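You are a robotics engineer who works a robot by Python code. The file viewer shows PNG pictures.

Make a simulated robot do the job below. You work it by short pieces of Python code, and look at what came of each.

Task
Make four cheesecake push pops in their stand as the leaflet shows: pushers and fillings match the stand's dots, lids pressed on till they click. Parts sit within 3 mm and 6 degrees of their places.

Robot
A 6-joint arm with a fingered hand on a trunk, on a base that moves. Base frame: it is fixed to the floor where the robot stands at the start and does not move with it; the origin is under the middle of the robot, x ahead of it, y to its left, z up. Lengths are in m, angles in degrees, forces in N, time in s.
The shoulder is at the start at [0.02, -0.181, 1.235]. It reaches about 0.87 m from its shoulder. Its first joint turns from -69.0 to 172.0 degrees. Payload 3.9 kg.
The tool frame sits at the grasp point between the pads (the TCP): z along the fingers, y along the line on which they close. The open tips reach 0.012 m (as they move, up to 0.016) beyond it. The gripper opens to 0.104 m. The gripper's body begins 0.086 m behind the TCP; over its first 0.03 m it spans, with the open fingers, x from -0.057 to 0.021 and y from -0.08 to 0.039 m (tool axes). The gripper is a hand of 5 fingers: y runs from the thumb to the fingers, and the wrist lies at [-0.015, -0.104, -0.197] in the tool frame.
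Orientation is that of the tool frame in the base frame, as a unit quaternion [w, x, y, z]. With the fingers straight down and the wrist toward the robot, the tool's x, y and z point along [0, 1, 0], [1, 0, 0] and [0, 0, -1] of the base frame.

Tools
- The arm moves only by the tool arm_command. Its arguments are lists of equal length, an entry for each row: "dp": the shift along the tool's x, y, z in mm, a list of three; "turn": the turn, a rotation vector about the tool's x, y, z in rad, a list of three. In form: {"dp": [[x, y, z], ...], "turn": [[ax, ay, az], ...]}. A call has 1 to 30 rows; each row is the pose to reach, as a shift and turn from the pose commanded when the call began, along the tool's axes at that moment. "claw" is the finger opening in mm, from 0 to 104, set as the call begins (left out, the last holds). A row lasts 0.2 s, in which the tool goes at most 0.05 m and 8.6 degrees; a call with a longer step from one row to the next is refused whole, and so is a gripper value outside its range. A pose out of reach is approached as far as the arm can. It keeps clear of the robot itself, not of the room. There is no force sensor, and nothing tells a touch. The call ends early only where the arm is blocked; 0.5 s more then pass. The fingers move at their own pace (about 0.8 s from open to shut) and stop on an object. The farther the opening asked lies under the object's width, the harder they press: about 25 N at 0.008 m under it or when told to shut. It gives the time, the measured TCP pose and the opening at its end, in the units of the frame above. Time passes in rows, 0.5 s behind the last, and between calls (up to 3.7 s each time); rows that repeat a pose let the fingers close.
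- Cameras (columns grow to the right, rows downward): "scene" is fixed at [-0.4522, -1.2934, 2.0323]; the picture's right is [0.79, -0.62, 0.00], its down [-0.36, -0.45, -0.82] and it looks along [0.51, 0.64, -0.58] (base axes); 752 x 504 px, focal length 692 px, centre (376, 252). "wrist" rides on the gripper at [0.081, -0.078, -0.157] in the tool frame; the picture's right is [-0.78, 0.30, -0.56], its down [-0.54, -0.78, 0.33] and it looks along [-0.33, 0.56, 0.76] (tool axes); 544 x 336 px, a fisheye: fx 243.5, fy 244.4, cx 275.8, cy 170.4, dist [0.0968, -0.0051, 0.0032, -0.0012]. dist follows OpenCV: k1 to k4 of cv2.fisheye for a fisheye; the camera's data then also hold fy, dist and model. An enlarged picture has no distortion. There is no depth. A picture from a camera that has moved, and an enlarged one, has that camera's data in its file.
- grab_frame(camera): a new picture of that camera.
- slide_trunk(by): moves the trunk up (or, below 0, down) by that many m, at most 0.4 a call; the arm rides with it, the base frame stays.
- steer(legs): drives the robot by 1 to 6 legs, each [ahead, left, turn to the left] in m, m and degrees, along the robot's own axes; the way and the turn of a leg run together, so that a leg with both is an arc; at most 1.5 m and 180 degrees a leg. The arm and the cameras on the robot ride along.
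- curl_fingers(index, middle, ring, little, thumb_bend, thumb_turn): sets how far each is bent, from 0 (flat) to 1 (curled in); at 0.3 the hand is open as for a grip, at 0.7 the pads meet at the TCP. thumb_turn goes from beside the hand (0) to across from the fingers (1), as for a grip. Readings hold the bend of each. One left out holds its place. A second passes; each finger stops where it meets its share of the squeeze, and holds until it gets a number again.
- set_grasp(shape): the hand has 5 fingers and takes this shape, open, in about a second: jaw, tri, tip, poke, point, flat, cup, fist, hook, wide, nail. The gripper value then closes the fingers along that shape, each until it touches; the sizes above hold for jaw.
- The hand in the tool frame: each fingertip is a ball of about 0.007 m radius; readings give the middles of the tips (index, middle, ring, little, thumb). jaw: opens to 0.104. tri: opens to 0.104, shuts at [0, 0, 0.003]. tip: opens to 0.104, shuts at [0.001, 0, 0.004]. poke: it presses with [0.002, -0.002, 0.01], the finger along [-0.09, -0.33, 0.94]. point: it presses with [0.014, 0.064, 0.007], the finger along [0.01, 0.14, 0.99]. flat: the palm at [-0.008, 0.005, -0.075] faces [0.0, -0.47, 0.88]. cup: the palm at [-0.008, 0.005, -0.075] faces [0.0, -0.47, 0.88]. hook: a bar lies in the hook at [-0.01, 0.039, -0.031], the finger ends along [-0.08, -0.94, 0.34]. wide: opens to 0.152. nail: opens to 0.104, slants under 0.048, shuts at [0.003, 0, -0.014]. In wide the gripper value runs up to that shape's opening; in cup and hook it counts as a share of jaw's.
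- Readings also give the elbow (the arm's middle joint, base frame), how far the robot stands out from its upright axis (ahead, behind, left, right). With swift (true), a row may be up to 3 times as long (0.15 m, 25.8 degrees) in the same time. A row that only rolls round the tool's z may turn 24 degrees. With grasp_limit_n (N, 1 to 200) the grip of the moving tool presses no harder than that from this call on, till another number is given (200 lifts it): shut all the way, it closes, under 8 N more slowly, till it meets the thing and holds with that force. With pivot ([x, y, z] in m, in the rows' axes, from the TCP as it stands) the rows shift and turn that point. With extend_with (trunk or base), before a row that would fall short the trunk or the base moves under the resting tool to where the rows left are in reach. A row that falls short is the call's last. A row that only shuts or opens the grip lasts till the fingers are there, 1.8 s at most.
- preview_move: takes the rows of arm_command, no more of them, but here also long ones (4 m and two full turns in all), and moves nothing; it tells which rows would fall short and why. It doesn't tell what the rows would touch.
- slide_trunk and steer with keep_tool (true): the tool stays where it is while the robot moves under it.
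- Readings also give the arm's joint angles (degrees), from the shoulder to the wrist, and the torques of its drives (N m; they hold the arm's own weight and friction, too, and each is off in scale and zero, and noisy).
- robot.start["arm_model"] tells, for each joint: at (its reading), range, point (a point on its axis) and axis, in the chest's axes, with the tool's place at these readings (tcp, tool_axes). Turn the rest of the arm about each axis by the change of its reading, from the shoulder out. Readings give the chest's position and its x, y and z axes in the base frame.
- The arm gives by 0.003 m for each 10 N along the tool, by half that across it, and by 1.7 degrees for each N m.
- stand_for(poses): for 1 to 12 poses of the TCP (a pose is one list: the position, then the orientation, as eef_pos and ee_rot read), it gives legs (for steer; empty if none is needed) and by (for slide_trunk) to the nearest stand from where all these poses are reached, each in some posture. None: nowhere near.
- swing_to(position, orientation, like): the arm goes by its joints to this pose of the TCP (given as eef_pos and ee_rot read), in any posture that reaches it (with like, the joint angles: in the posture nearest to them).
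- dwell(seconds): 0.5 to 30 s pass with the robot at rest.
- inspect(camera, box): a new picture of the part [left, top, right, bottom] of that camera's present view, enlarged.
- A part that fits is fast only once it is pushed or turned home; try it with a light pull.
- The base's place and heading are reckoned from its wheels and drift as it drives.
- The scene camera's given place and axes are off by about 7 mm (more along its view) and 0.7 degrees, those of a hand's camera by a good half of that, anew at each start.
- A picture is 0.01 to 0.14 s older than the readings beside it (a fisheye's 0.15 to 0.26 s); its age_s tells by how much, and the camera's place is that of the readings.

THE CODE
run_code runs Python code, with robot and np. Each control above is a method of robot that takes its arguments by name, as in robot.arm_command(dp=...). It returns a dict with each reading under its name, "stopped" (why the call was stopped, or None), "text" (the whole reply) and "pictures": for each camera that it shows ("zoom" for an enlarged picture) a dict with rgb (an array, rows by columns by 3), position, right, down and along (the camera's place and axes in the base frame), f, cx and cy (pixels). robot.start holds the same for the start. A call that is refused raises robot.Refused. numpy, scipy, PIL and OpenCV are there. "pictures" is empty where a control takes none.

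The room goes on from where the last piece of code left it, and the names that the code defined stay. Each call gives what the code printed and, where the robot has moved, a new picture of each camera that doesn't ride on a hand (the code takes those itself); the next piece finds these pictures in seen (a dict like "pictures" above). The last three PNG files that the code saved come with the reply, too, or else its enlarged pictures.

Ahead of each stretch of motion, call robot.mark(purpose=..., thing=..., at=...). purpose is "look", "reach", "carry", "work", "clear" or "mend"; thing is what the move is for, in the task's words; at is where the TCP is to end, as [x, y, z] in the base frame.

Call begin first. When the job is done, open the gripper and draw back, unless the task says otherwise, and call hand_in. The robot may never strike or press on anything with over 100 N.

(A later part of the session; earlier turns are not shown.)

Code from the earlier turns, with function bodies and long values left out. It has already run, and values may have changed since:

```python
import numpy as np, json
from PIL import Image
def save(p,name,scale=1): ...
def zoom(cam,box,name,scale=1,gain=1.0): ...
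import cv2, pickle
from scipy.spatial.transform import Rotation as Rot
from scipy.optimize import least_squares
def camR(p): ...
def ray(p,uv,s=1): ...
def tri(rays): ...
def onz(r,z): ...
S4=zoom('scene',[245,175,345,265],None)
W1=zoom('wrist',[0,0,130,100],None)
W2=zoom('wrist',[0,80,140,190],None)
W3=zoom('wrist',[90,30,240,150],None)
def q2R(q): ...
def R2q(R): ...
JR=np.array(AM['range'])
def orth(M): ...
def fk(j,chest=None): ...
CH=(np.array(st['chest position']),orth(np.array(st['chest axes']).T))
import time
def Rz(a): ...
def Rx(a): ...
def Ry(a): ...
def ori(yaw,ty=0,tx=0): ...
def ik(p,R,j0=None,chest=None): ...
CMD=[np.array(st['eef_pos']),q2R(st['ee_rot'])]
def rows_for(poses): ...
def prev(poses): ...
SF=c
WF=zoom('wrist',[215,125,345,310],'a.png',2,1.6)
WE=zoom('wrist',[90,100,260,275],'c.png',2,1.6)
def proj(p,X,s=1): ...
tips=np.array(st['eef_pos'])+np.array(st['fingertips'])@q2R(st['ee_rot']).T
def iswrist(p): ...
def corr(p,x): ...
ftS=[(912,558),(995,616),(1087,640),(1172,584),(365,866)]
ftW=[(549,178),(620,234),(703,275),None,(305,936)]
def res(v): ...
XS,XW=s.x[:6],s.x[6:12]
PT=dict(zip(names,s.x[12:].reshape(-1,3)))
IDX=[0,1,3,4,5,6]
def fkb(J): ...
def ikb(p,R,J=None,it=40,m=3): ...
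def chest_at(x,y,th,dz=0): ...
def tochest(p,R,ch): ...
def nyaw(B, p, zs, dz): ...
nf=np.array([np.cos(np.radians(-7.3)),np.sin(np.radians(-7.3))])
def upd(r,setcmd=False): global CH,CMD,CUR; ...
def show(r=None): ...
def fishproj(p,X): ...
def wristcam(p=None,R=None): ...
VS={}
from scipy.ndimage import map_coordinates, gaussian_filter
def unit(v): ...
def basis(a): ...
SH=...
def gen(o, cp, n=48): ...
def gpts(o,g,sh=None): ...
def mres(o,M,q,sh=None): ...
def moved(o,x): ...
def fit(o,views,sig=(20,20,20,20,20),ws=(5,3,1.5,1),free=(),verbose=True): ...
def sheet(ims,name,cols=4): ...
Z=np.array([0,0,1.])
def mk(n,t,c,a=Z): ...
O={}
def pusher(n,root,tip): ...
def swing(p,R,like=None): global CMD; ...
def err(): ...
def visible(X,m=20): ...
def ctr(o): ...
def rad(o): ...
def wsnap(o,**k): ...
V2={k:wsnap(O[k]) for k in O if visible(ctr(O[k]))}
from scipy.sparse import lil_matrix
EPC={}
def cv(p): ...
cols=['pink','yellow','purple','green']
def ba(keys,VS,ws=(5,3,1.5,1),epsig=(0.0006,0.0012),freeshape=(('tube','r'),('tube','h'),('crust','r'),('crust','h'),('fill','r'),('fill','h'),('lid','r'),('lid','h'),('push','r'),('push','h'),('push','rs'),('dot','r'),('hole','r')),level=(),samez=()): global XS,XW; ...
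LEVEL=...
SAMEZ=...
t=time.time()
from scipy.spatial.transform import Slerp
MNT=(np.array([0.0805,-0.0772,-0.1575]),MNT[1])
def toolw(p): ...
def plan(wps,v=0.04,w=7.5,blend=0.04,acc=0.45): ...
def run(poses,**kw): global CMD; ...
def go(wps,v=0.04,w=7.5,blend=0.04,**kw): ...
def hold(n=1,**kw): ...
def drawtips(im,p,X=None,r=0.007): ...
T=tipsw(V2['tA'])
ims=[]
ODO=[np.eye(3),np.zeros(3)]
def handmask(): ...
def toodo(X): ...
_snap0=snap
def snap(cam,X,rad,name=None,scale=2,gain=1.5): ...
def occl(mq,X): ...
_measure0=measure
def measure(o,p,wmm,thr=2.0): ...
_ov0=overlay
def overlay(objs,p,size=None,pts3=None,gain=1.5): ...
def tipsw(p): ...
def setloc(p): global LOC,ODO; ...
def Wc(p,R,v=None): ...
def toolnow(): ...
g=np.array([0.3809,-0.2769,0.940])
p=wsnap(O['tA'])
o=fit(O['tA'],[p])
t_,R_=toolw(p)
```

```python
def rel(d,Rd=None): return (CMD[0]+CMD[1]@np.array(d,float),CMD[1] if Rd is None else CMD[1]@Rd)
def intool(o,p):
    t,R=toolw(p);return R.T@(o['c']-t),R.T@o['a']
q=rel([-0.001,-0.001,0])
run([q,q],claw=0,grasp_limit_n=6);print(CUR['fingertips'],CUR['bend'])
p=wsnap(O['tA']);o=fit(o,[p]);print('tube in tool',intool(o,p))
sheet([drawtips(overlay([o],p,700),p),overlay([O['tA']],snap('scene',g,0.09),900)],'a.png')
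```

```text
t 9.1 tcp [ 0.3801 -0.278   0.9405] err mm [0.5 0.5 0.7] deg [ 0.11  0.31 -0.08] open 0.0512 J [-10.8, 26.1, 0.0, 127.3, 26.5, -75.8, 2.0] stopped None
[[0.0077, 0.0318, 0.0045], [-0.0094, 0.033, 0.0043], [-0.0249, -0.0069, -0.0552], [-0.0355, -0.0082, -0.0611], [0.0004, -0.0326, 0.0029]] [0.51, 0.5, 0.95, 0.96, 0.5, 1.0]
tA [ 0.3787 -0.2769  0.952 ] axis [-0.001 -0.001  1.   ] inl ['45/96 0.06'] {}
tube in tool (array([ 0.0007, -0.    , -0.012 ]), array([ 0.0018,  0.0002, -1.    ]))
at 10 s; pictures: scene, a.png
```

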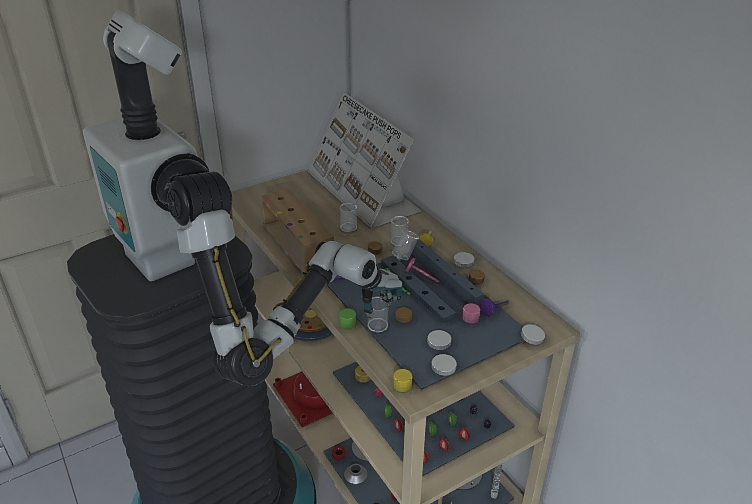

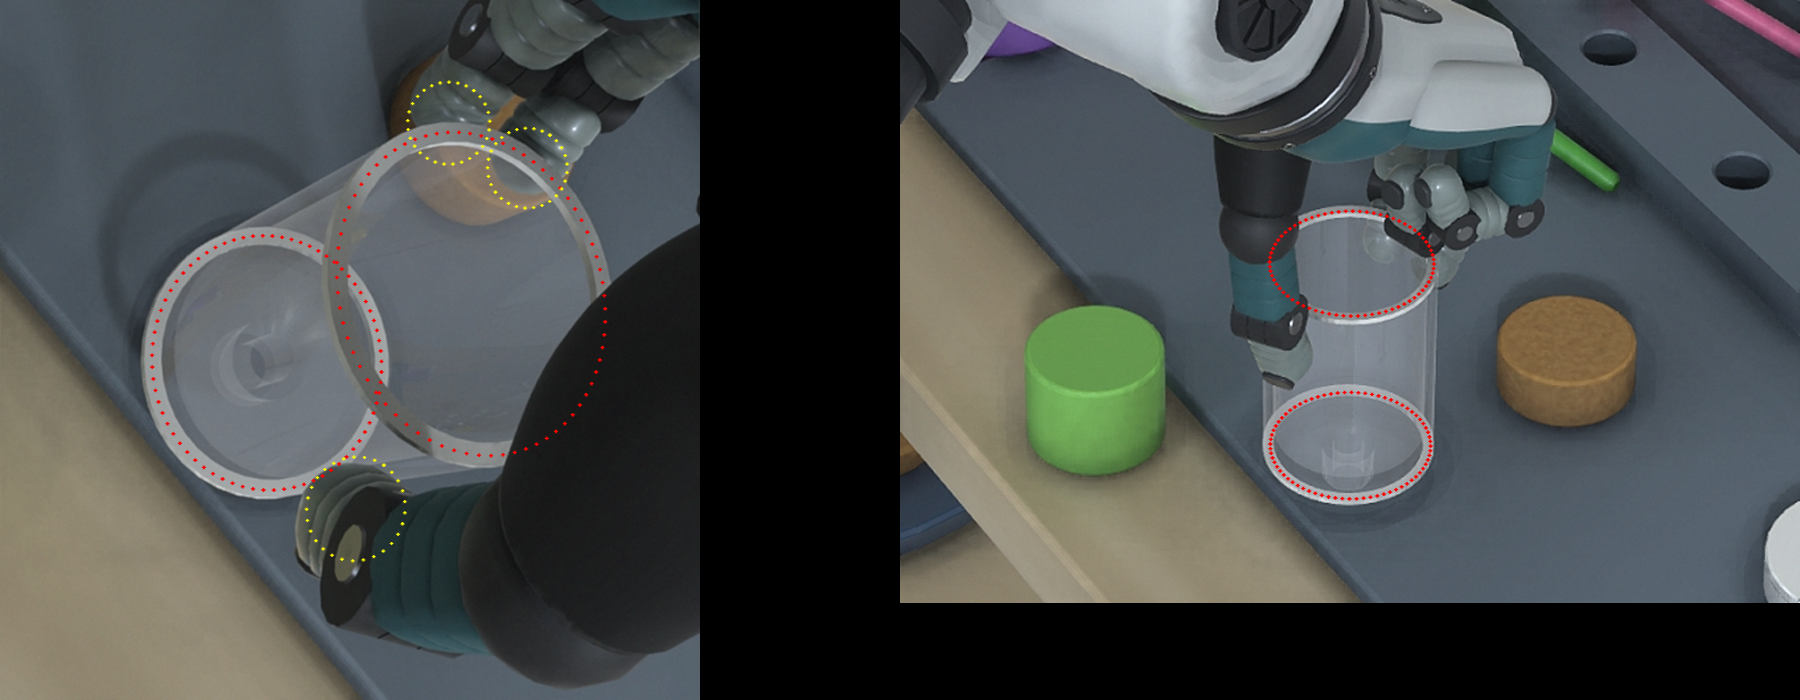

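```python
HELD=dict(t='tube',c=intool(o,p)[0],a=intool(o,p)[1])
CHr=(CH[0]-np.array([-0.0005,-0.0021,0]),CH[1].copy())
def chest_at(x,y,th,dz=0): return Rz(th)@CHr[0]+np.array([x,y,dz]),Rz(th)@CHr[1]
rowd=unit(O['dpink']['c']-O['dgreen']['c']);perp=np.array([rowd[1],-rowd[0],0]);print(rowd,np.degrees(np.arctan2(perp[1],perp[0])))
HC={c:O['d'+c]['c']+0.036*perp for c in cols}
def pushgrasp(o,a,roll=0):
    # a>0: stick towards tool +x ; TCP so that tips (z=+0.004) sit on the middle of the disc's rim
    s=-o['a'];h=unit(np.cross(Z,s));dn=np.cross(h,s);dn=dn if dn[2]<0 else -dn
    Rr=Rot.from_rotvec(s*np.radians(roll)).as_matrix();dn=Rr@dn
    z=np.cos(np.radians(abs(a)))*s+np.sin(np.radians(abs(a)))*dn
    x=np.sign(a)*(np.sin(np.radians(abs(a)))*s-np.cos(np.radians(abs(a)))*dn);R=np.c_[x,np.cross(z,x),z]
    return o['c']+s*0.004-R@np.array([0.0005,0,0.004]),R
def margin(J): return np.minimum(np.min(np.minimum(J-JR[IDX,0],JR[IDX,1]-J),1),np.minimum(J[:,2]-20,-J[:,4]-10))
def reachmat(bases,poses):
    P=np.array([p for p,R in poses]);RR=np.array([R for p,R in poses]);pp=[];rr=[]
    for b in bases:
        c=chest_at(*b);pp.append((P-c[0])@c[1]);rr.append(c[1].T@RR)
    J,e=ikb(np.concatenate(pp),np.concatenate(rr),it=35,m=0)
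    return np.where(e<0.001,margin(J),-50).reshape(len(bases),len(poses)),J.reshape(len(bases),len(poses),6)
bases=[(x,y,t) for x in(-0.13,-0.09,-0.05,-0.02) for y in(-0.26,-0.2,-0.14,-0.08,-0.02,0.04) for t in(25,35,45,55,62) if (np.array([0.2625,-0.5323])-[x,y])@nf>0.32]
tasks={}
yaws=range(-30,121,15)
for c in cols:
    tasks['T'+c]=[[(HC[c]+[0,0,z],ori(y)) for z in(0.06,0.15)] for y in yaws]
    tasks['P-'+c]=[[(HC[c]+[0,0,z],ori(y,45)) for z in(0.08,0.18)] for y in range(-60,121,15)]
    tasks['P+'+c]=[[(HC[c]+[0,0,z],ori(y,-45)) for z in(0.08,0.18)] for y in range(-60,121,15)]
for k in ['tB','tC','c1','c2','c3','c4','fv','lA','fg','fp','lB']: tasks[k]=[[(O[k]['c']+[0,0,z],ori(y)) for z in(-0.005,0.12)] for y in yaws]
for k in ['pg','pp','pv','py']:
    for sg in(-1,1): tasks[k+'+-'[sg<0]]=[[(pushgrasp(O[k],sg*a)[0]+[0,0,z],pushgrasp(O[k],sg*a)[1]) for z in(0,0.08)] for a in(45,50)]
print(ori(0,45).T@-Z)
allp=[p for k in tasks for alt in tasks[k] for p in alt];t=time.time()
Mg,Jall=reachmat(bases,allp);print(time.time()-t)
res_={};i=0
for k in tasks:
    n=len(tasks[k]);res_[k]=Mg[:,i:i+2*n].reshape(len(bases),n,2).min(2);i+=2*n
sc=np.array([res_[k].max(1) for k in tasks]).T;keys=list(tasks)
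for k in keys:
    i=res_[k].max(1).argmax();print(k,'best',bases[i],round(res_[k].max(),0),'n ok',(res_[k].max(1)>4).sum(),'/',len(bases))
for i in np.argsort(-(sc>4).sum(1))[:8]: print(bases[i],'missing',[k for k,v in zip(keys,sc[i]) if v<=4])
```

```text
[ 0.1564  0.9877 -0.    ] -8.995625701331864
[-0.7071  0.      0.7071]
25.221062183380127
Tpink best (-0.13, 0.04, 62) 33.0 n ok 80 / 115
P-pink best (-0.13, 0.04, 62) 48.0 n ok 98 / 115
P+pink best (-0.13, -0.14, 62) 36.0 n ok 76 / 115
Tyellow best (-0.13, 0.04, 62) 38.0 n ok 89 / 115
P-yellow best (-0.13, 0.04, 55) 47.0 n ok 108 / 115
P+yellow best (-0.13, -0.2, 62) 34.0 n ok 82 / 115
Tpurple best (-0.13, 0.04, 55) 39.0 n ok 84 / 115
P-purple best (-0.13, -0.14, 62) 46.0 n ok 112 / 115
P+purple best (-0.13, -0.26, 62) 33.0 n ok 85 / 115
Tgreen best (-0.13, -0.14, 62) 33.0 n ok 71 / 115
P-green best (-0.13, -0.02, 45) 44.0 n ok 112 / 115
P+green best (-0.13, -0.26, 55) 29.0 n ok 76 / 115
tB best (-0.02, -0.08, 55) 50.0 n ok 85 / 115
tC best (-0.05, -0.02, 62) 50.0 n ok 82 / 115
c1 best (-0.13, -0.02, 25) 49.0 n ok 48 / 115
c2 best (-0.13, -0.2, 55) 48.0 n ok 89 / 115
c3 best (-0.05, -0.08, 55) 49.0 n ok 99 / 115
c4 best (-0.02, -0.2, 45) 43.0 n ok 35 / 115
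fv best (-0.13, -0.26, 62) 40.0 n ok 94 / 115
lA best (-0.02, -0.2, 62) 40.0 n ok 24 / 115
fg best (-0.13, -0.02, 25) 32.0 n ok 36 / 115
fp best (-0.09, -0.26, 35) 48.0 n ok 51 / 115
lB best (-0.13, -0.14, 25) 51.0 n ok 33 / 115
pg- best (-0.13, 0.04, 45) 37.0 n ok 89 / 115
pg+ best (-0.13, -0.26, 25) -50.0 n ok 0 / 115
pp- best (-0.13, -0.08, 45) 47.0 n ok 75 / 115
pp+ best (-0.13, -0.26, 25) -50.0 n ok 0 / 115
pv- best (-0.05, -0.26, 35) 51.0 n ok 23 / 115
pv+ best (-0.02, 0.04, 25) 41.0 n ok 57 / 115
py- best (-0.02, -0.14, 62) 27.0 n ok 7 / 115
py+ best (-0.05, 0.04, 45) 46.0 n ok 66 / 115
(-0.05, -0.26, 55) missing ['c1', 'fp', 'lB', 'pg+', 'pp+', 'pv-', 'py-']
(-0.09, -0.08, 35) missing ['c4', 'lA', 'fg', 'pg+', 'pp+', 'pv-', 'py-', 'py+']
(-0.09, -0.2, 45) missing ['tC', 'c4', 'lA', 'lB', 'pg+', 'pp+', 'py-', 'py+']
(-0.09, -0.02, 25) missing ['P+pink', 'c4', 'lA', 'pg+', 'pp+', 'pv-', 'py-', 'py+']
(-0.09, 0.04, 25) missing ['c4', 'lA', 'fg', 'pg+', 'pp+', 'pv-', 'py-', 'py+']
(-0.02, -0.2, 55) missing ['c1', 'fg', 'fp', 'lB', 'pg+', 'pp+', 'pv-', 'pv+']
(-0.05, -0.14, 45) missing ['c1', 'lA', 'fg', 'lB', 'pg+', 'pp+', 'pv-', 'py-']
(-0.05, -0.2, 45) missing ['P+pink', 'c1', 'lA', 'lB', 'pg+', 'pp+', 'pv-', 'py-']
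at 10 s; pictures: none, as the robot has not moved
```

```python
want=['Tpink','Tyellow','Tpurple','Tgreen','P-pink','P-yellow','P-purple','P-green','tB','tC','pg-','pp-','c2','c3','fv']
m=np.array([res_[k].max(1) for k in want]).T
for i in np.argsort(-m.min(1))[:10]: print(bases[i],np.round(m[i]),{k:round(res_[k][i].max()) for k in ['py+','py-','pv+','c1','c4','lA']})
i=bases.index((-0.09,-0.14,55))
for k in want: print(k,np.round(res_[k][i]))
print(list(yaws))
```

```text
(-0.13, -0.14, 55) [27. 19. 14. 23. 37. 38. 39. 42. 25. 22. 22. 46. 44. 42. 40.] {'py+': -50, 'py-': -50, 'pv+': -50, 'c1': -50, 'c4': -50, 'lA': -50}
(-0.09, -0.2, 62) [28. 19. 14. 25. 40. 39. 42. 42. 40. 33. 14. 37. 44. 44. 37.] {'py+': 25, 'py-': -50, 'pv+': -50, 'c1': -50, 'c4': 28, 'lA': -50}
(-0.13, -0.02, 45) [20. 13. 13. 28. 34. 34. 36. 44. 28. 35. 29. 43. 46. 43. 40.] {'py+': -1, 'py-': -50, 'pv+': 25, 'c1': -50, 'c4': -50, 'lA': -50}
(-0.13, -0.08, 45) [22. 18. 12. 15. 33. 33. 36. 35. 19. 23. 27. 47. 44. 39. 36.] {'py+': -50, 'py-': -50, 'pv+': 31, 'c1': -50, 'c4': -50, 'lA': -50}
(-0.13, -0.2, 62) [30. 22. 17. 26. 40. 42. 41. 43. 22. 11. 19. 45. 42. 39. 40.] {'py+': -50, 'py-': -50, 'pv+': -50, 'c1': -50, 'c4': -50, 'lA': -50}
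(-0.09, -0.14, 55) [22. 16. 11. 23. 35. 35. 38. 36. 40. 34. 18. 37. 37. 45. 36.] {'py+': 27, 'py-': -50, 'pv+': -50, 'c1': -50, 'c4': 23, 'lA': -50}
(-0.09, -0.2, 55) [22. 22. 14. 10. 32. 34. 36. 37. 33. 20. 19. 37. 43. 41. 32.] {'py+': 13, 'py-': -50, 'pv+': -50, 'c1': -50, 'c4': 23, 'lA': -50}
(-0.09, -0.08, 45) [18. 14. 10. 13. 30. 30. 31. 34. 36. 33. 24. 41. 40. 39. 33.] {'py+': 22, 'py-': -50, 'pv+': 26, 'c1': -50, 'c4': -50, 'lA': -50}
(-0.05, -0.26, 55) [12. 20. 16. 10. 24. 31. 30. 31. 35. 12. 20. 29. 34. 38. 24.] {'py+': 16, 'py-': -50, 'pv+': 8, 'c1': 1, 'c4': 40, 'lA': 9}
(-0.05, -0.26, 62) [22. 22. 14. 10. 32. 36. 34. 34. 37. 28. 13. 31. 41. 41. 29.] {'py+': 28, 'py-': -50, 'pv+': -50, 'c1': -50, 'c4': 32, 'lA': 23}
Tpink [ 2. 11. 12. 13. 16. 19. 22. 22. 20. 18. 15.]
Tyellow [ 4.  9. 13. 16. 16. 16. 15. 14. 12.  9.  5.]
Tpurple [-50.   4.   7.   8.   8.   8.   8.  10.  11.   8.   3.]
Tgreen [-50. -50. -50.   0.   1.   4.  12.  19.  23.  20.  12.]
P-pink [  5.   5.   7.  11.  18.  26.  33.  35.  30.   1. -50. -50. -50.]
P-yellow [  5.   5.   8.  14.  24.  31.  34.  35.  29.  19.   9. -50. -50.]
P-purple [  5.   6.  11.  20.  18.  17.  22.  30.  38.  23.   8. -50. -50.]
P-green [  7.  10.  14.   8.   5. -50. -50. -50.  32.  36.  14. -50. -50.]
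tB [ 22.  26.  30.  34.  38.  40.  33.  12. -50. -50. -50.]
tC [-50.  17.  28.  32.  33.  34.  34.  27. -50. -50. -50.]
pg- [17. 18.]
pp- [ 37. -50.]
c2 [  2.  11.  22. -50. -50. -50. -50. -50. -50. -50.  37.]
c3 [ 18.  23.  28.  34.  39.  44.  45.  41.  28. -50. -50.]
fv [-50.   5.  10.  16.  15.  15. -50. -50. -50.  30.  36.]
[-30, -15, 0, 15, 30, 45, 60, 75, 90, 105, 120]
at 10 s; pictures: none, as the robot has not moved
```

```python
def basepose(): return np.array(CUR['robot x, y, heading'],float)
def drive(x,y,th):
    # target given in the world frame
    global CMD,LOC
    b=basepose();tgt=toodo([x,y,0])[:2];tho=th-np.degrees(np.arctan2(ODO[0][1,0],ODO[0][0,0]))
    d=Rz(-b[2])[:2,:2]@(tgt-b[:2]);dth=tho-b[2];a=np.radians(dth)
    V=np.eye(2) if abs(a)<1e-4 else np.array([[np.sin(a),np.cos(a)-1],[1-np.cos(a),np.sin(a)]])/a
    u=np.linalg.solve(V,d);print('leg',u,dth)
    r=upd(robot.steer(legs=[[float(u[0]),float(u[1]),float(dth)]]));b2=basepose();Rd=Rz(b2[2]-b[2])
    CMD=[Rd@(CMD[0]-np.r_[b[:2],0])+np.r_[b2[:2],0],Rd@CMD[1]]
    print('base',b2);err()
    LOC=dict(t=ODO[0]@CMD[0]+ODO[1],R=ODO[0]@CMD[1],cp=CMD[0].copy(),cR=CMD[1].copy(),Ro=ODO[0].copy())
    return r
def ridden(p,R,Q):
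    # odometry-frame pose now that ends at world pose (p,R) after driving to Q
    b=basepose();pr=Rz(-Q[2])@(np.array(p)-[Q[0],Q[1],0]);return Rz(b[2])@pr+np.r_[b[:2],0],Rz(b[2]-Q[2])@R
def check(poses,every=1):
    j=np.array(CUR['joint angles'],float);out=[]
    for p,R in poses[::every]+[poses[-1]]:
        j,e=ik(p,R,j);out.append(np.r_[j[IDX],e])
    out=np.array(out);print('rows',len(poses),'ik err max %.1f'%out[:,6].max(),'margin %.0f'%margin(out[:,:6]).min(),'max step',np.round(abs(np.diff(out[:,:6],axis=0)).max(0)) if len(out)>1 else '','end',np.round(out[-1,:6]))
    print(prev(poses[:30]).split('\n')[0])
Q=(-0.10,-0.14,55)
pe,Re=ridden(HC['pink']+[0,0,0.105],ori(60),Q);print(pe)
ps=plan([(CMD[0]+[0.01,0,0.085],CMD[1]),(pe,Re)]);check(ps)
```

```text
[ 0.6531 -0.22    1.0732]
rows 10 ik err max 0.0 margin 12 max step [ 9. 10. 10.  6.  8.  6.] end [ 47.   0.  74.   3. -84.  -4.]
every row is in reach
at 10 s; pictures: scene
```

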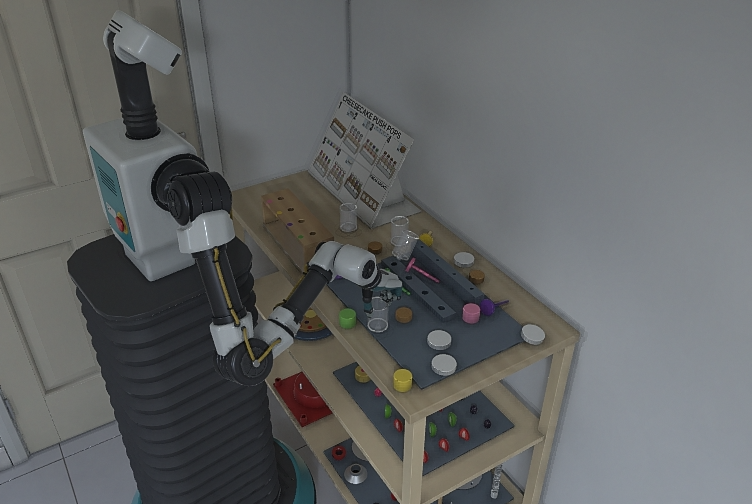

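```python
robot.mark(purpose='carry',thing='first tube to the pink hole',at=[float(v) for v in HC['pink']+[0,0,0.06]])
run(ps)
def held(p,H=None):
    H=H or HELD;t,R=toolw(p);return dict(n='held',t=H['t'],c=t+R@H['c'],a=R@H['a'],**{k:H[k] for k in H if k in('nomask',)})
def heldsnap():
    t,R=ODO[0]@np.array(CUR['eef_pos'])+ODO[1],ODO[0]@q2R(CUR['ee_rot'])
    return wsnap(dict(t=HELD['t'],c=t+R@HELD['c'],a=R@HELD['a']))
def meas_held(sig=(10,10,10,10,10),ws=(4,2,1,0.7)):
    p=heldsnap();o=fit(held(p),[p],sig=sig,ws=ws);HELD['c'],HELD['a']=intool(o,p);print('held in tool',np.round(HELD['c']*1000,2),HELD['a']);return o,p
def vis(k):
    X=toodo(ctr(O[k]))
    return visible(X) and not occl(handmask(),X[None])[0]
o,p=meas_held()
del O['tA']
V3={k:wsnap(O[k]) for k in O if vis(k)};print(list(V3))
w=robot.grab_frame(camera='wrist')['pictures']['wrist'];save(w,'w.png',2)
sheet([overlay([o],p,390)]+[overlay([O[k]],V3[k],390) for k in V3],'a.png',5)
```

```text
t 12.9 tcp [ 0.652  -0.2186  1.0717] err mm [-1.1  1.4 -1.5] deg [0.08 0.08 0.11] open 0.0451 J [47.1, -0.2, 0.0, 74.9, 3.0, -85.1, -4.3] stopped None
held [ 0.6515 -0.2184  1.0839] axis [0.001 0.009 1.   ] inl ['41/96 0.05'] {}
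held in tool [  0.62   0.21 -11.94] [ 0.0154  0.0003 -0.9999]
['tB', 'tL', 'c2', 'c3', 'c4', 'lA', 'lC', 'pg', 'pp', 'pv', 'py', 'b1', 'b2', 'b3']
at 13 s; pictures: scene, w.png, a.png
```

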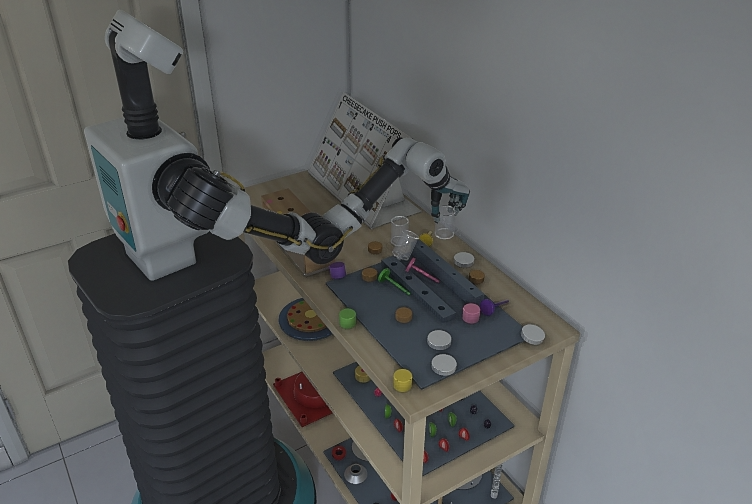

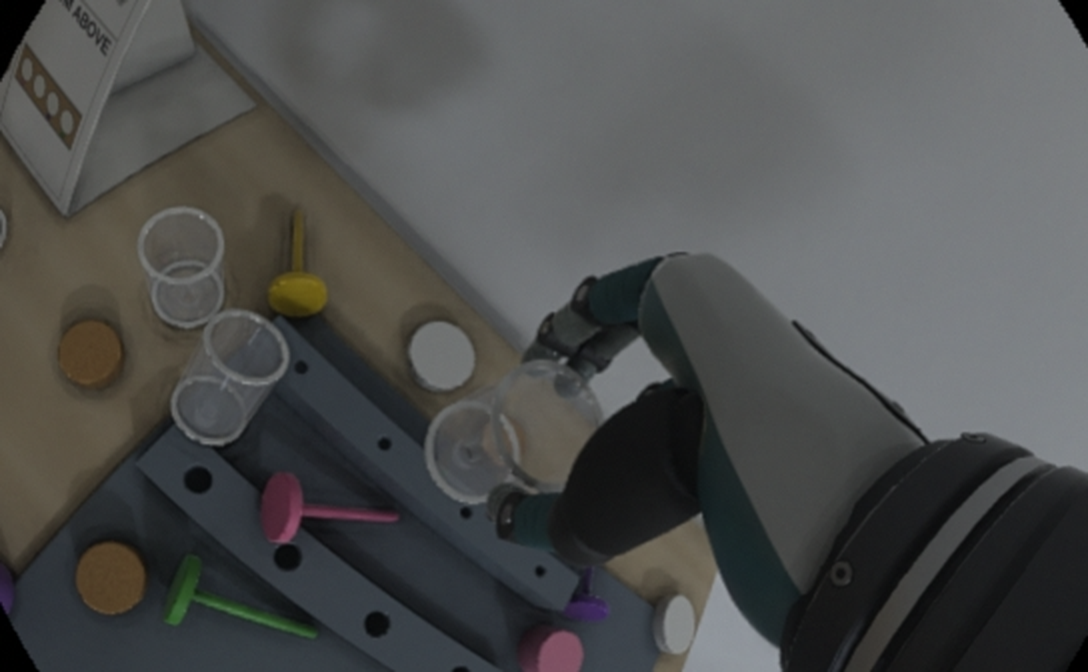

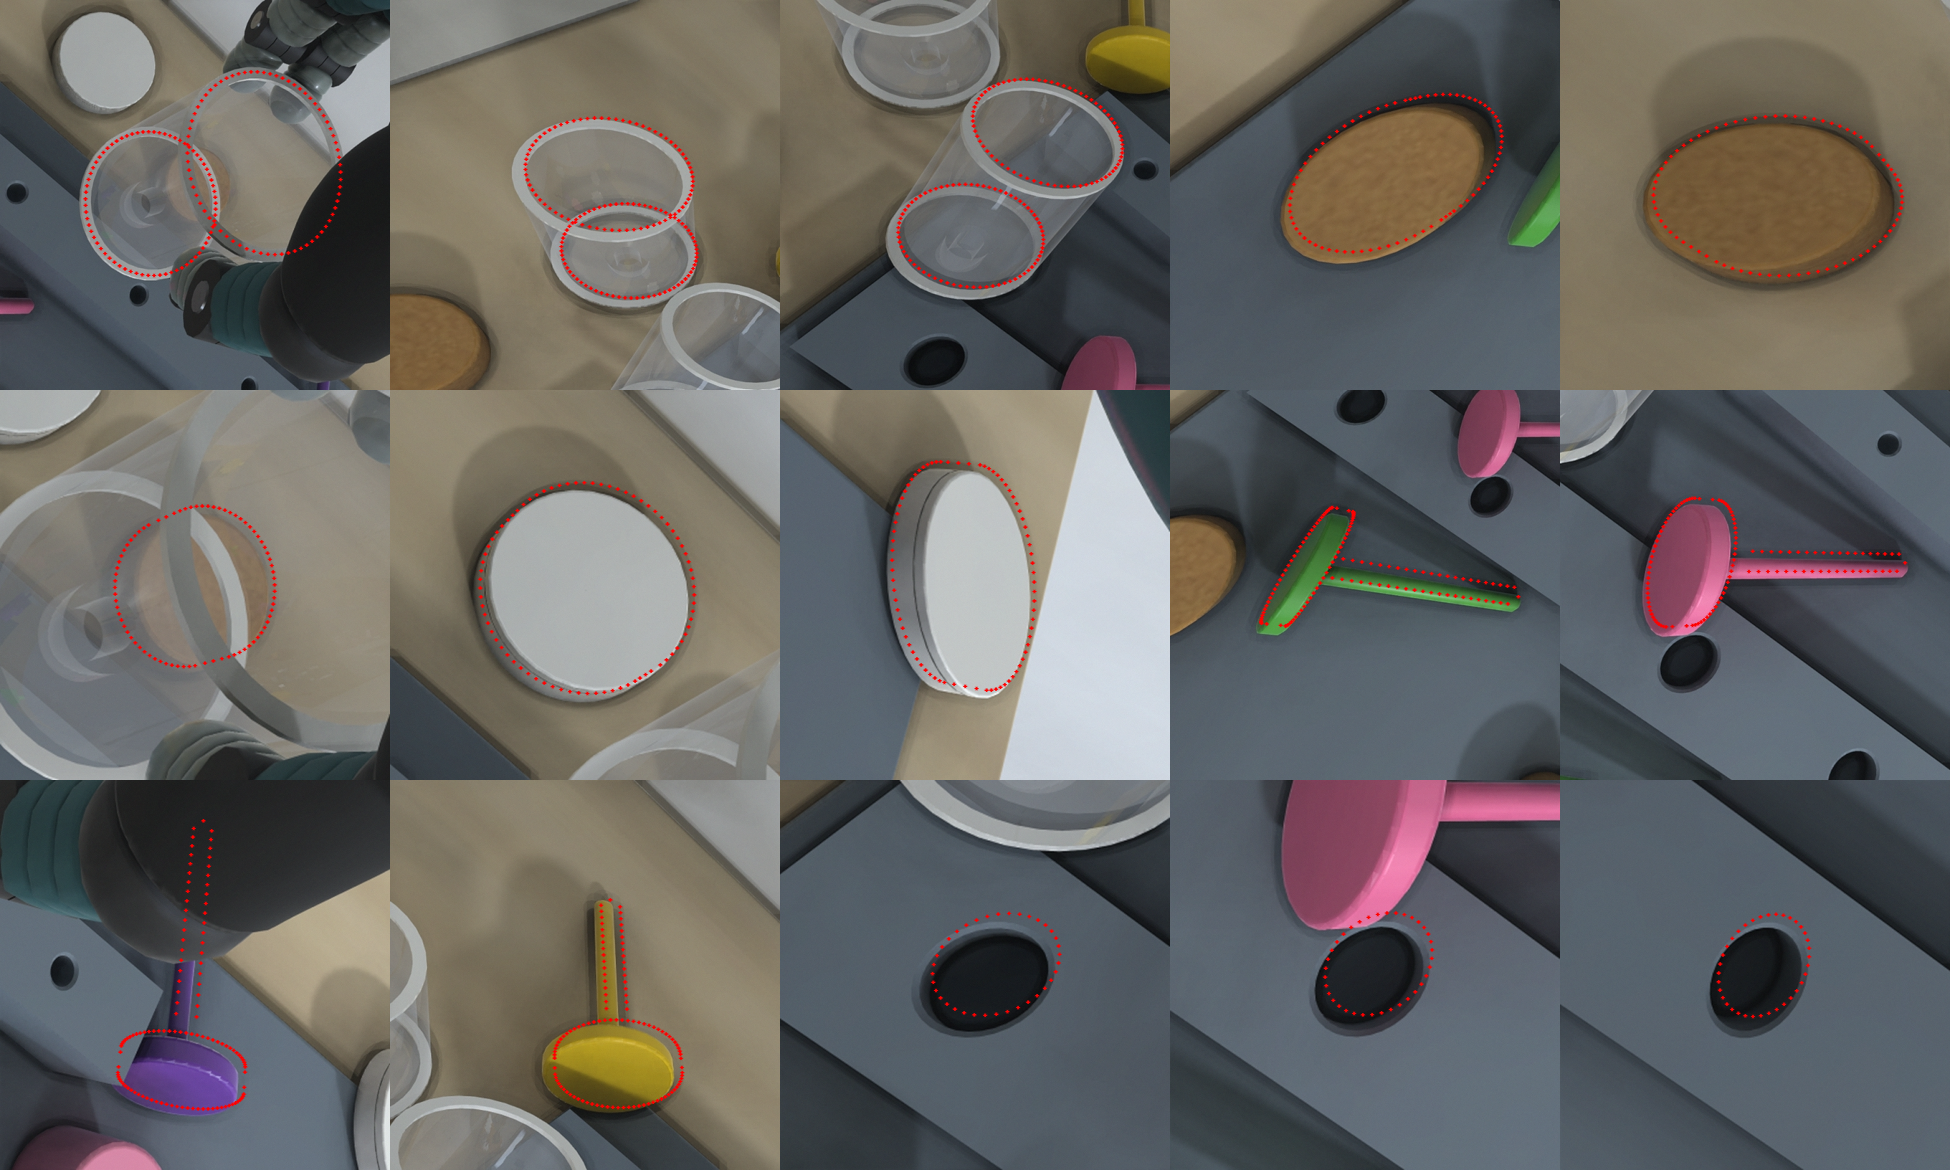

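```python
print(CUR['fingertips'],CUR['bend'])
def localize(V,ws=(6,3,1.5,0.8),sxy=2.0,syaw=3.0,sz=1.5,stilt=2.5,quiet=False):
    V={k:p for k,p in V.items() if p is not None};p0=next(iter(V.values()));ep=p0['ep'];Rc=camR(p0);x=EPC.get(ep,np.zeros(6))*1e3
    for w in ws:
        EPC[ep]=x*1e-3;Ms=[(k,M) for k,M in ((k,measure(O[k],p,w)) for k,p in V.items()) if M];c=max(w/5,0.15);qs=[corr(M['p'],XW) for k,M in Ms]
        def f(x):
            r=np.concatenate([mres(O[k],M,corr(q,x*1e-3)) for (k,M),q in zip(Ms,qs)])
            return np.r_[np.sign(r)*np.sqrt(np.log1p((r/c)**2))*c/0.5,(Rc@x[:3])/[sxy,sxy,sz],(Rc@x[3:])/[stilt,stilt,syaw]]
        x=least_squares(f,x).x
    EPC[ep]=x*1e-3;setloc(p0)
    if not quiet: print('loc shift mm',np.round(Rc@x[:3],1),'mrad',np.round(Rc@x[3:],1),'tool',LOC['t'],' '.join('%s:%d/%d'%(k,(abs(mres(O[k],M,cv(M['p'])))<0.4).sum(),len(M['g'])) for k,M in Ms))
del V3['c4']
localize(V3)
for k in V3: VS[k].append(V3[k])
for k in ('c1','fg','fy','fv','tC','hgreen','dgreen','lB','lD'): pass
O['tA']=mk('tA','tube',[0.3809,-0.2769,0.9522])
t=time.time();ba(list(O),VS,ws=(2,1),epsig=(0.0012,0.002),level=LEVEL,samez=SAMEZ);print(time.time()-t)
del O['tA'];setloc(V3['tB']);print(LOC['t'],CMD[0])
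Image.fromarray(overlay([O['py']],V3['py'],900)).save('a.png')
```

```text
[[0.0087, 0.0291, 0.0039], [-0.0098, 0.0289, 0.0036], [-0.0251, -0.0054, -0.0659], [-0.0372, -0.005, -0.071], [-0.0002, -0.0313, 0.0035]] [0.53, 0.53, 1.0, 1.0, 0.51, 1.0]
loc shift mm [2.2 0.7 0.8] mrad [-1.2 -1.8 -1.5] tool [ 0.6536 -0.2186  1.0731] tB:93/93 tL:96/96 c2:53/54 c3:31/53 lA:53/54 lC:54/54 pg:88/96 pp:84/90 pv:19/36 py:12/44 b1:24/24 b2:24/24 b3:24/24
XS [-4.8062 -1.8487  7.9039 -0.163  14.3075  5.0585] 
XW [ 2.0253 -1.9028 -1.7826 -6.3132  5.9599 -2.3645] 
sd [2.39 1.44 3.04 0.94 1.74 1.73 0.66 0.73 1.05 1.94 1.39 1.96]
{0: array([-0.99, -0.33,  0.33, -0.12, -0.41, -0.61]), 2: array([-0.16,  0.81, -0.51,  0.96,  0.33,  0.03]), 3: array([ 0.36,  0.33, -0.45, -1.12, -1.25, -0.11]), 6: array([ 0.71, -1.55, -0.02,  0.14,  1.8 ,  0.64])}
{'tuber': np.float64(23.9), 'tubeh': np.float64(70.17), 'crustr': np.float64(21.03), 'crusth': np.float64(15.89), 'fillr': np.float64(21.06), 'fillh': np.float64(30.82), 'lidr': np.float64(28.83), 'lidh': np.float64(12.55), 'pushr': np.float64(20.6), 'pushh': np.float64(7.58), 'pushrs': np.float64(3.48), 'dotr': np.float64(7.89), 'holer': np.float64(8.71)}
tB [ 0.6725 -0.0199  0.9453] [-0.003 -0.002  1.   ] ['90/96 0.10', '93/96 0.08', '62/96 0.33', '93/96 0.04']
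tL [ 0.6497 -0.0917  0.9465] [ 0.463 -0.063  0.884] ['91/96 0.11', '95/96 0.06', '86/96 0.09', '64/96 0.35', '96/96 0.04']
tC [0.6006 0.1332 0.9453] [-0.001 -0.001  1.   ] ['79/96 0.08', '86/96 0.17', '90/96 0.14']
c1 [ 0.4592 -0.2852  0.8866] [-0. -0.  1.] ['54/54 0.06', '54/54 0.04', '49/54 0.04', '48/54 0.21']
c2 [ 0.4975 -0.0979  0.8868] [-0.001 -0.     1.   ] ['54/54 0.08', '53/54 0.03', '54/54 0.03', '46/54 0.18', '53/54 0.04']
c3 [0.5979 0.0019 0.8791] [-0.  0.  1.] ['54/54 0.10', '53/54 0.16', '53/54 0.07', '34/54 0.35', '53/54 0.07']
c4 [ 0.7282 -0.2827  0.8792] [-0.  0.  1.] ['48/54 0.12', '43/54 0.21', '30/54 0.36']
fg [ 0.3398 -0.2053  0.8933] [-0.001 -0.     1.   ] ['62/62 0.05', '62/62 0.08', '62/62 0.03', '59/62 0.12']
fy [ 0.3075 -0.4558  0.8932] [-0.001 -0.001  1.   ] ['62/62 0.04', '61/62 0.05', '55/62 0.12']
fp [ 0.5911 -0.3947  0.9016] [-0.    -0.001  1.   ] ['62/62 0.07', '62/62 0.05', '62/62 0.07']
fv [ 0.4385 -0.0273  0.8984] [0.019 0.234 0.972] ['62/62 0.06', '62/62 0.05', '62/62 0.06']
lA [ 0.7609 -0.2013  0.8749] [-0.  0.  1.] ['54/54 0.07', '52/54 0.05', '43/54 0.07', '48/54 0.10', '53/54 0.08']
lB [ 0.4676 -0.408   0.882 ] [-0. -0.  1.] ['54/54 0.02', '53/54 0.03', '50/54 0.05']
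lC [ 0.6653 -0.5376  0.8791] [ 0.097 -0.139  0.985] ['54/54 0.03', '54/54 0.04', '51/54 0.06', '54/54 0.04']
lD [ 0.4174 -0.477   0.8819] [-0. -0.  1.] ['54/54 0.03', '53/54 0.03', '52/54 0.05', '49/54 0.04']
pg [ 0.5156 -0.1337  0.8923] [-0.174  0.964  0.203] ['92/96 0.07', '91/96 0.08', '94/96 0.03', '88/96 0.09', '94/96 0.08']
pp [ 0.5885 -0.1578  0.908 ] [-0.438  0.819  0.371] ['90/96 0.08', '93/96 0.09', '87/90 0.05', '92/96 0.09', '86/90 0.07']
pv [ 0.6325 -0.4089  0.8919] [-0.958 -0.051  0.284] ['76/80 0.10', '73/82 0.12', '62/80 0.29', '26/94 0.54']
py [ 0.7158 -0.0868  0.8914] [-0.76  -0.58   0.293] ['26/56 0.45', '54/74 0.15', '63/86 0.26']
hpink [0.4514 0.2679 0.9687] [0. 0. 1.] ['24/24 0.08']
dpink [0.4173 0.275  0.9687] [-0. -0.  1.] ['24/24 0.02']
hyellow [0.4402 0.1968 0.9687] [0. 0. 1.] ['24/24 0.06']
dyellow [0.406  0.2038 0.9687] [-0. -0.  1.] ['24/24 0.02']
hpurple [0.429  0.1258 0.9687] [0. 0. 1.] ['24/24 0.06']
dpurple [0.3948 0.1327 0.9687] [-0. -0.  1.] ['24/24 0.01']
hgreen [0.4201 0.056  0.9687] [-0. -0.  1.] ['4/24 0.21']
dgreen [0.3836 0.0616 0.9687] [-0.  0.  1.] ['24/24 0.03', '24/24 0.04']
b1 [ 0.5767 -0.1081  0.8848] [0. 0. 1.] ['8/24 0.49', '24/24 0.03', '24/24 0.08', '24/24 0.03']
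b2 [ 0.5671 -0.1824  0.8848] [0. 0. 1.] ['23/24 0.05', '21/24 0.02', '24/24 0.11', '17/24 0.04']
b3 [ 0.5575 -0.2566  0.8848] [0. 0. 1.] ['24/24 0.05', '24/24 0.08', '24/24 0.01']
b4 [ 0.5479 -0.3309  0.8848] [0. 0. 1.] ['24/24 0.03', '22/24 0.04', '24/24 0.09']
tA [ 0.3806 -0.2771  0.9526] [-0.001 -0.     1.   ] ['96/96 0.05', '95/96 0.04', '94/96 0.04', '93/96 0.06']
70.16917085647583
[ 0.6528 -0.2188  1.0731] [ 0.6531 -0.22    1.0732]
at 13 s; pictures: a.png
```

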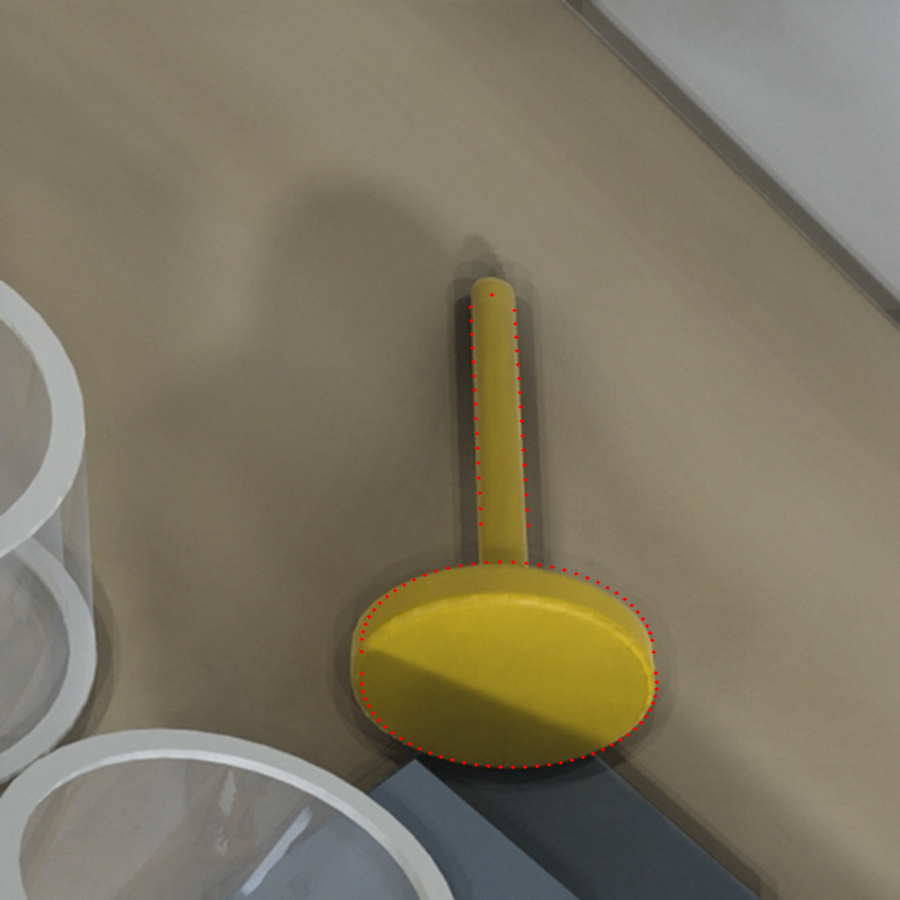

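```python
HC={c:O['d'+c]['c']+0.036*perp for c in cols}
drive(*Q);show()
w=robot.grab_frame(camera='wrist')['pictures']['wrist'];save(w,'w.png',2)
V4={k:wsnap(O[k]) for k in O if vis(k)};print(list(V4))
sheet([overlay([O[k]],V4[k],390) for k in V4],'a.png',5)
```

```text
leg [-0.16   -0.0796] 55.089175949741886
base [-0.0996 -0.1348 55.3   ]
t 16.2 tcp [0.4507 0.2746 1.0718] err mm [-1.  -3.9 -1.4] deg [0.06 0.22 0.27] open 0.045 J [47.1, -0.1, 0.0, 75.0, 3.1, -85.1, -4.3] stopped None
stopped None
time_s 16.2
eef_pos [0.4507, 0.2746, 1.0718]
ee_rot [-0.002, 0.254, 0.967, 0.0]
opening 0.045
bend [0.53, 0.53, 1.0, 1.0, 0.51, 1.0]
fingertips [[0.0087, 0.0291, 0.0039], [-0.0098, 0.0289, 0.0036], [-0.0251, -0.0054, -0.0659], [-0.0372, -0.005, -0.071], [-0.0002, -0.0313, 0.0035]]
joint angles [47.1, -0.1, 0.0, 75.0, 3.1, -85.1, -4.3]
joint torques [20.33, -1.25, 1.84, 7.33, -0.44, 1.15, 0.08]
trunk travel left (down, up) [-0.446, 0.011]
robot x, y, heading [-0.0996, -0.1348, 55.3]
chest position [-0.1132, -0.1614, 1.3424]
['hpink', 'dpink', 'hyellow', 'dyellow']
at 16 s; pictures: scene, w.png, a.png
```

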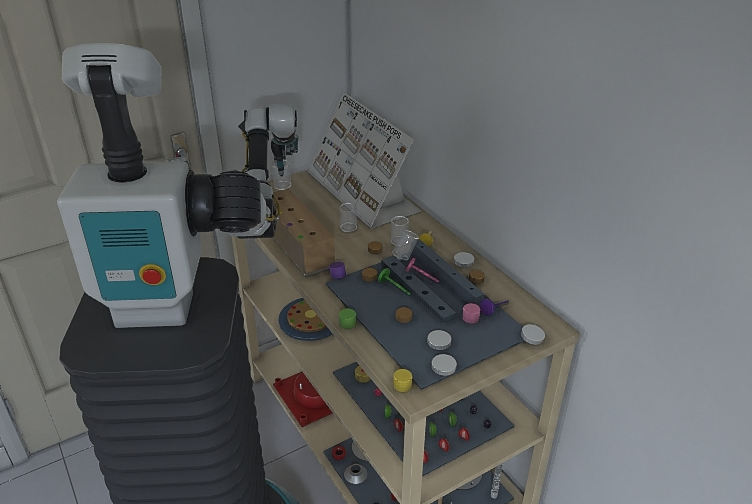

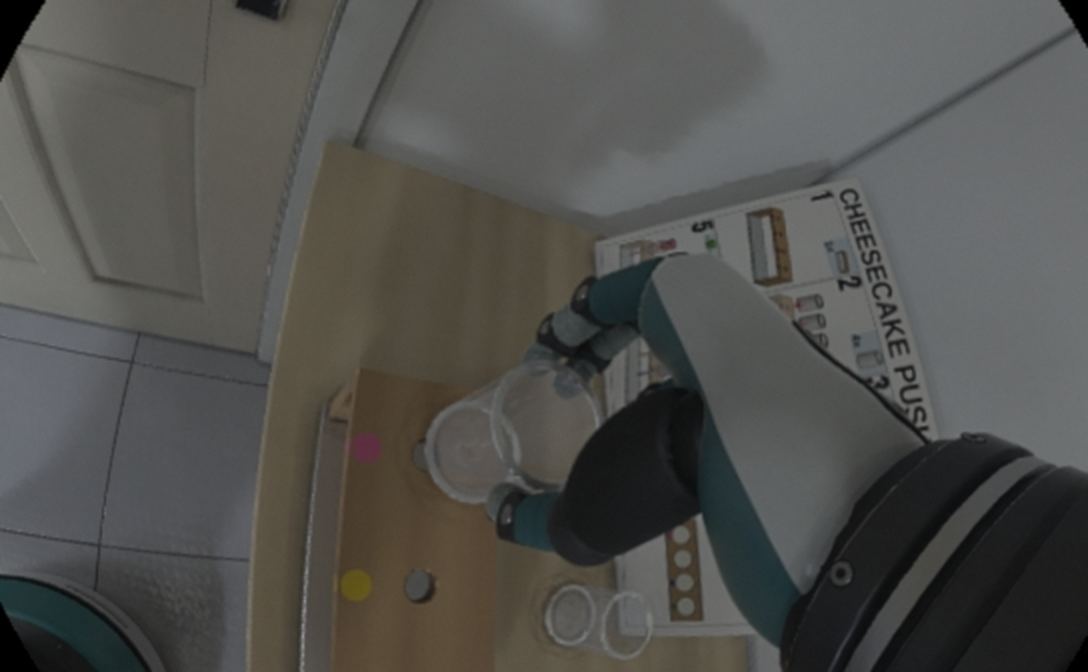

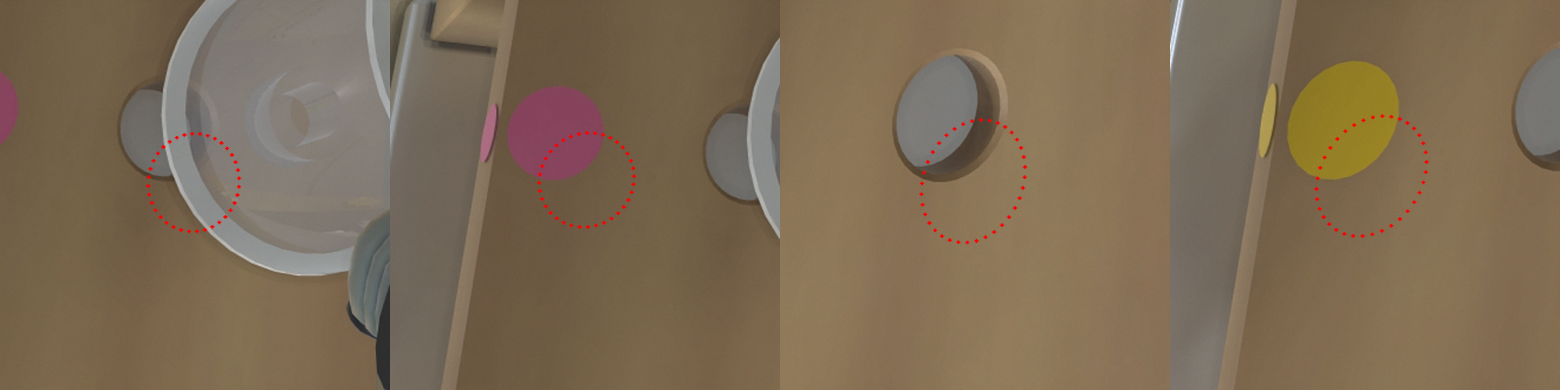

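```python
def edgemap(p,sig):
    im=gaussian_filter(np.asarray(p['rgb'],np.float32),(sig,sig,0));gy_,gx_=np.gradient(im,axis=(0,1));e=0
    for g_ in(gx_,gy_): m=g_.mean(2,keepdims=True);e=e+m[...,0]**2+4*((g_-m)**2).mean(2)
    e=np.sqrt(e);return np.minimum(e,np.percentile(e,97))/max(np.percentile(e,97),1e-3)
def coarse(V,span=0.02,objs=None):
    objs=objs or O
    gs=np.arange(-span,span+1e-6,0.001);D=np.array([[a,b,0] for a in gs for b in gs]);sc=np.zeros(len(D))
    for k,p in V.items():
        if p is None: continue
        q=cv(p);o=objs[k];X=gpts(o,gen(o,np.array(q['position'])))
        if 'mask' in p: X=X[~occl(p['mask'],X)]
        if len(X)<5: continue
        ppm=q['f']/np.linalg.norm(o['c']-q['position']);E=edgemap(p,max(1,ppm*0.0008))
        uv=proj(q,(X[None]+D[:,None]).reshape(-1,3))-0.5
        sc+=map_coordinates(E,[uv[:,1],uv[:,0]],order=1).reshape(len(D),-1).sum(1)
    return D[sc.argmax()]
def relocalize(keys,span=0.02,**kw):
    V={k:snap('wrist',ctr(O[k]),rad(O[k])+span*0.7) for k in keys};V={k:p for k,p in V.items() if p};p0=next(iter(V.values()))
    EPC.pop(p0['ep'],None);d=coarse(V,span);print('coarse',d);EPC[p0['ep']]=np.r_[camR(p0).T@(-d),0,0,0]
    localize(V,ws=(3,1.5,0.8),sxy=20,syaw=15,**kw);return V
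V4=relocalize(['dpink','dyellow','tC'])
p=snap('wrist',HC['yellow']+[0,0,0],0.018);p2=snap('wrist',HC['pink']+[0,0,0.02],0.045)
SH['ch']=dict(r=0.0102)
def circ(c,r,a=Z,n=40):
    u,v=basis(unit(a));t=np.linspace(0,6.283,n,endpoint=False);return c+r*(np.cos(t)[:,None]*u+np.sin(t)[:,None]*v)
def dots(im,p,X,col=(0,255,255)):
    s=im.shape[1]/p['rgb'].shape[1]
    for uv in proj(cv(p),X,s):
        if abs(uv).max()<1e4: cv2.circle(im,(int(uv[0]*16-8),int(uv[1]*16-8)),18,col,-1,cv2.LINE_AA,4)
    return im
o,ph=meas_held()
im2=overlay([o],p2,900,gain=1.8);dots(im2,p2,circ(o['c']-o['a']*0.0835,0.008,o['a']));dots(im2,p2,circ(HC['pink'],0.0102),(255,255,0))
ps_=snap('scene',o['c']-[0,0,0.06],0.08)
sheet([dots(overlay([],p,900,gain=1.8),p,np.r_[circ(HC['yellow'],0.0102),circ(HC['yellow']-[0,0,0.001],0.009)]),im2],'a.png')
Image.fromarray(dots(overlay([o],ps_,1000),ps_,np.r_[circ(o['c']-o['a']*0.0835,0.008,o['a']),circ(HC['pink'],0.0102)])).save('b.png')
```

```text
coarse [-0.004  0.009  0.   ]
loc shift mm [ 4.5 -7.3  1. ] mrad [ -0.9   0.6 -13.3] tool [0.4589 0.2646 1.0728] dpink:24/24 dyellow:24/24 tC:96/96
held [0.4636 0.2562 1.0837] axis [-0.016  0.001  1.   ] inl ['45/96 0.02'] {}
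held in tool [  0.32   0.36 -10.89] [ 0.0178 -0.0086 -0.9998]
at 16 s; pictures: a.png, b.png
```

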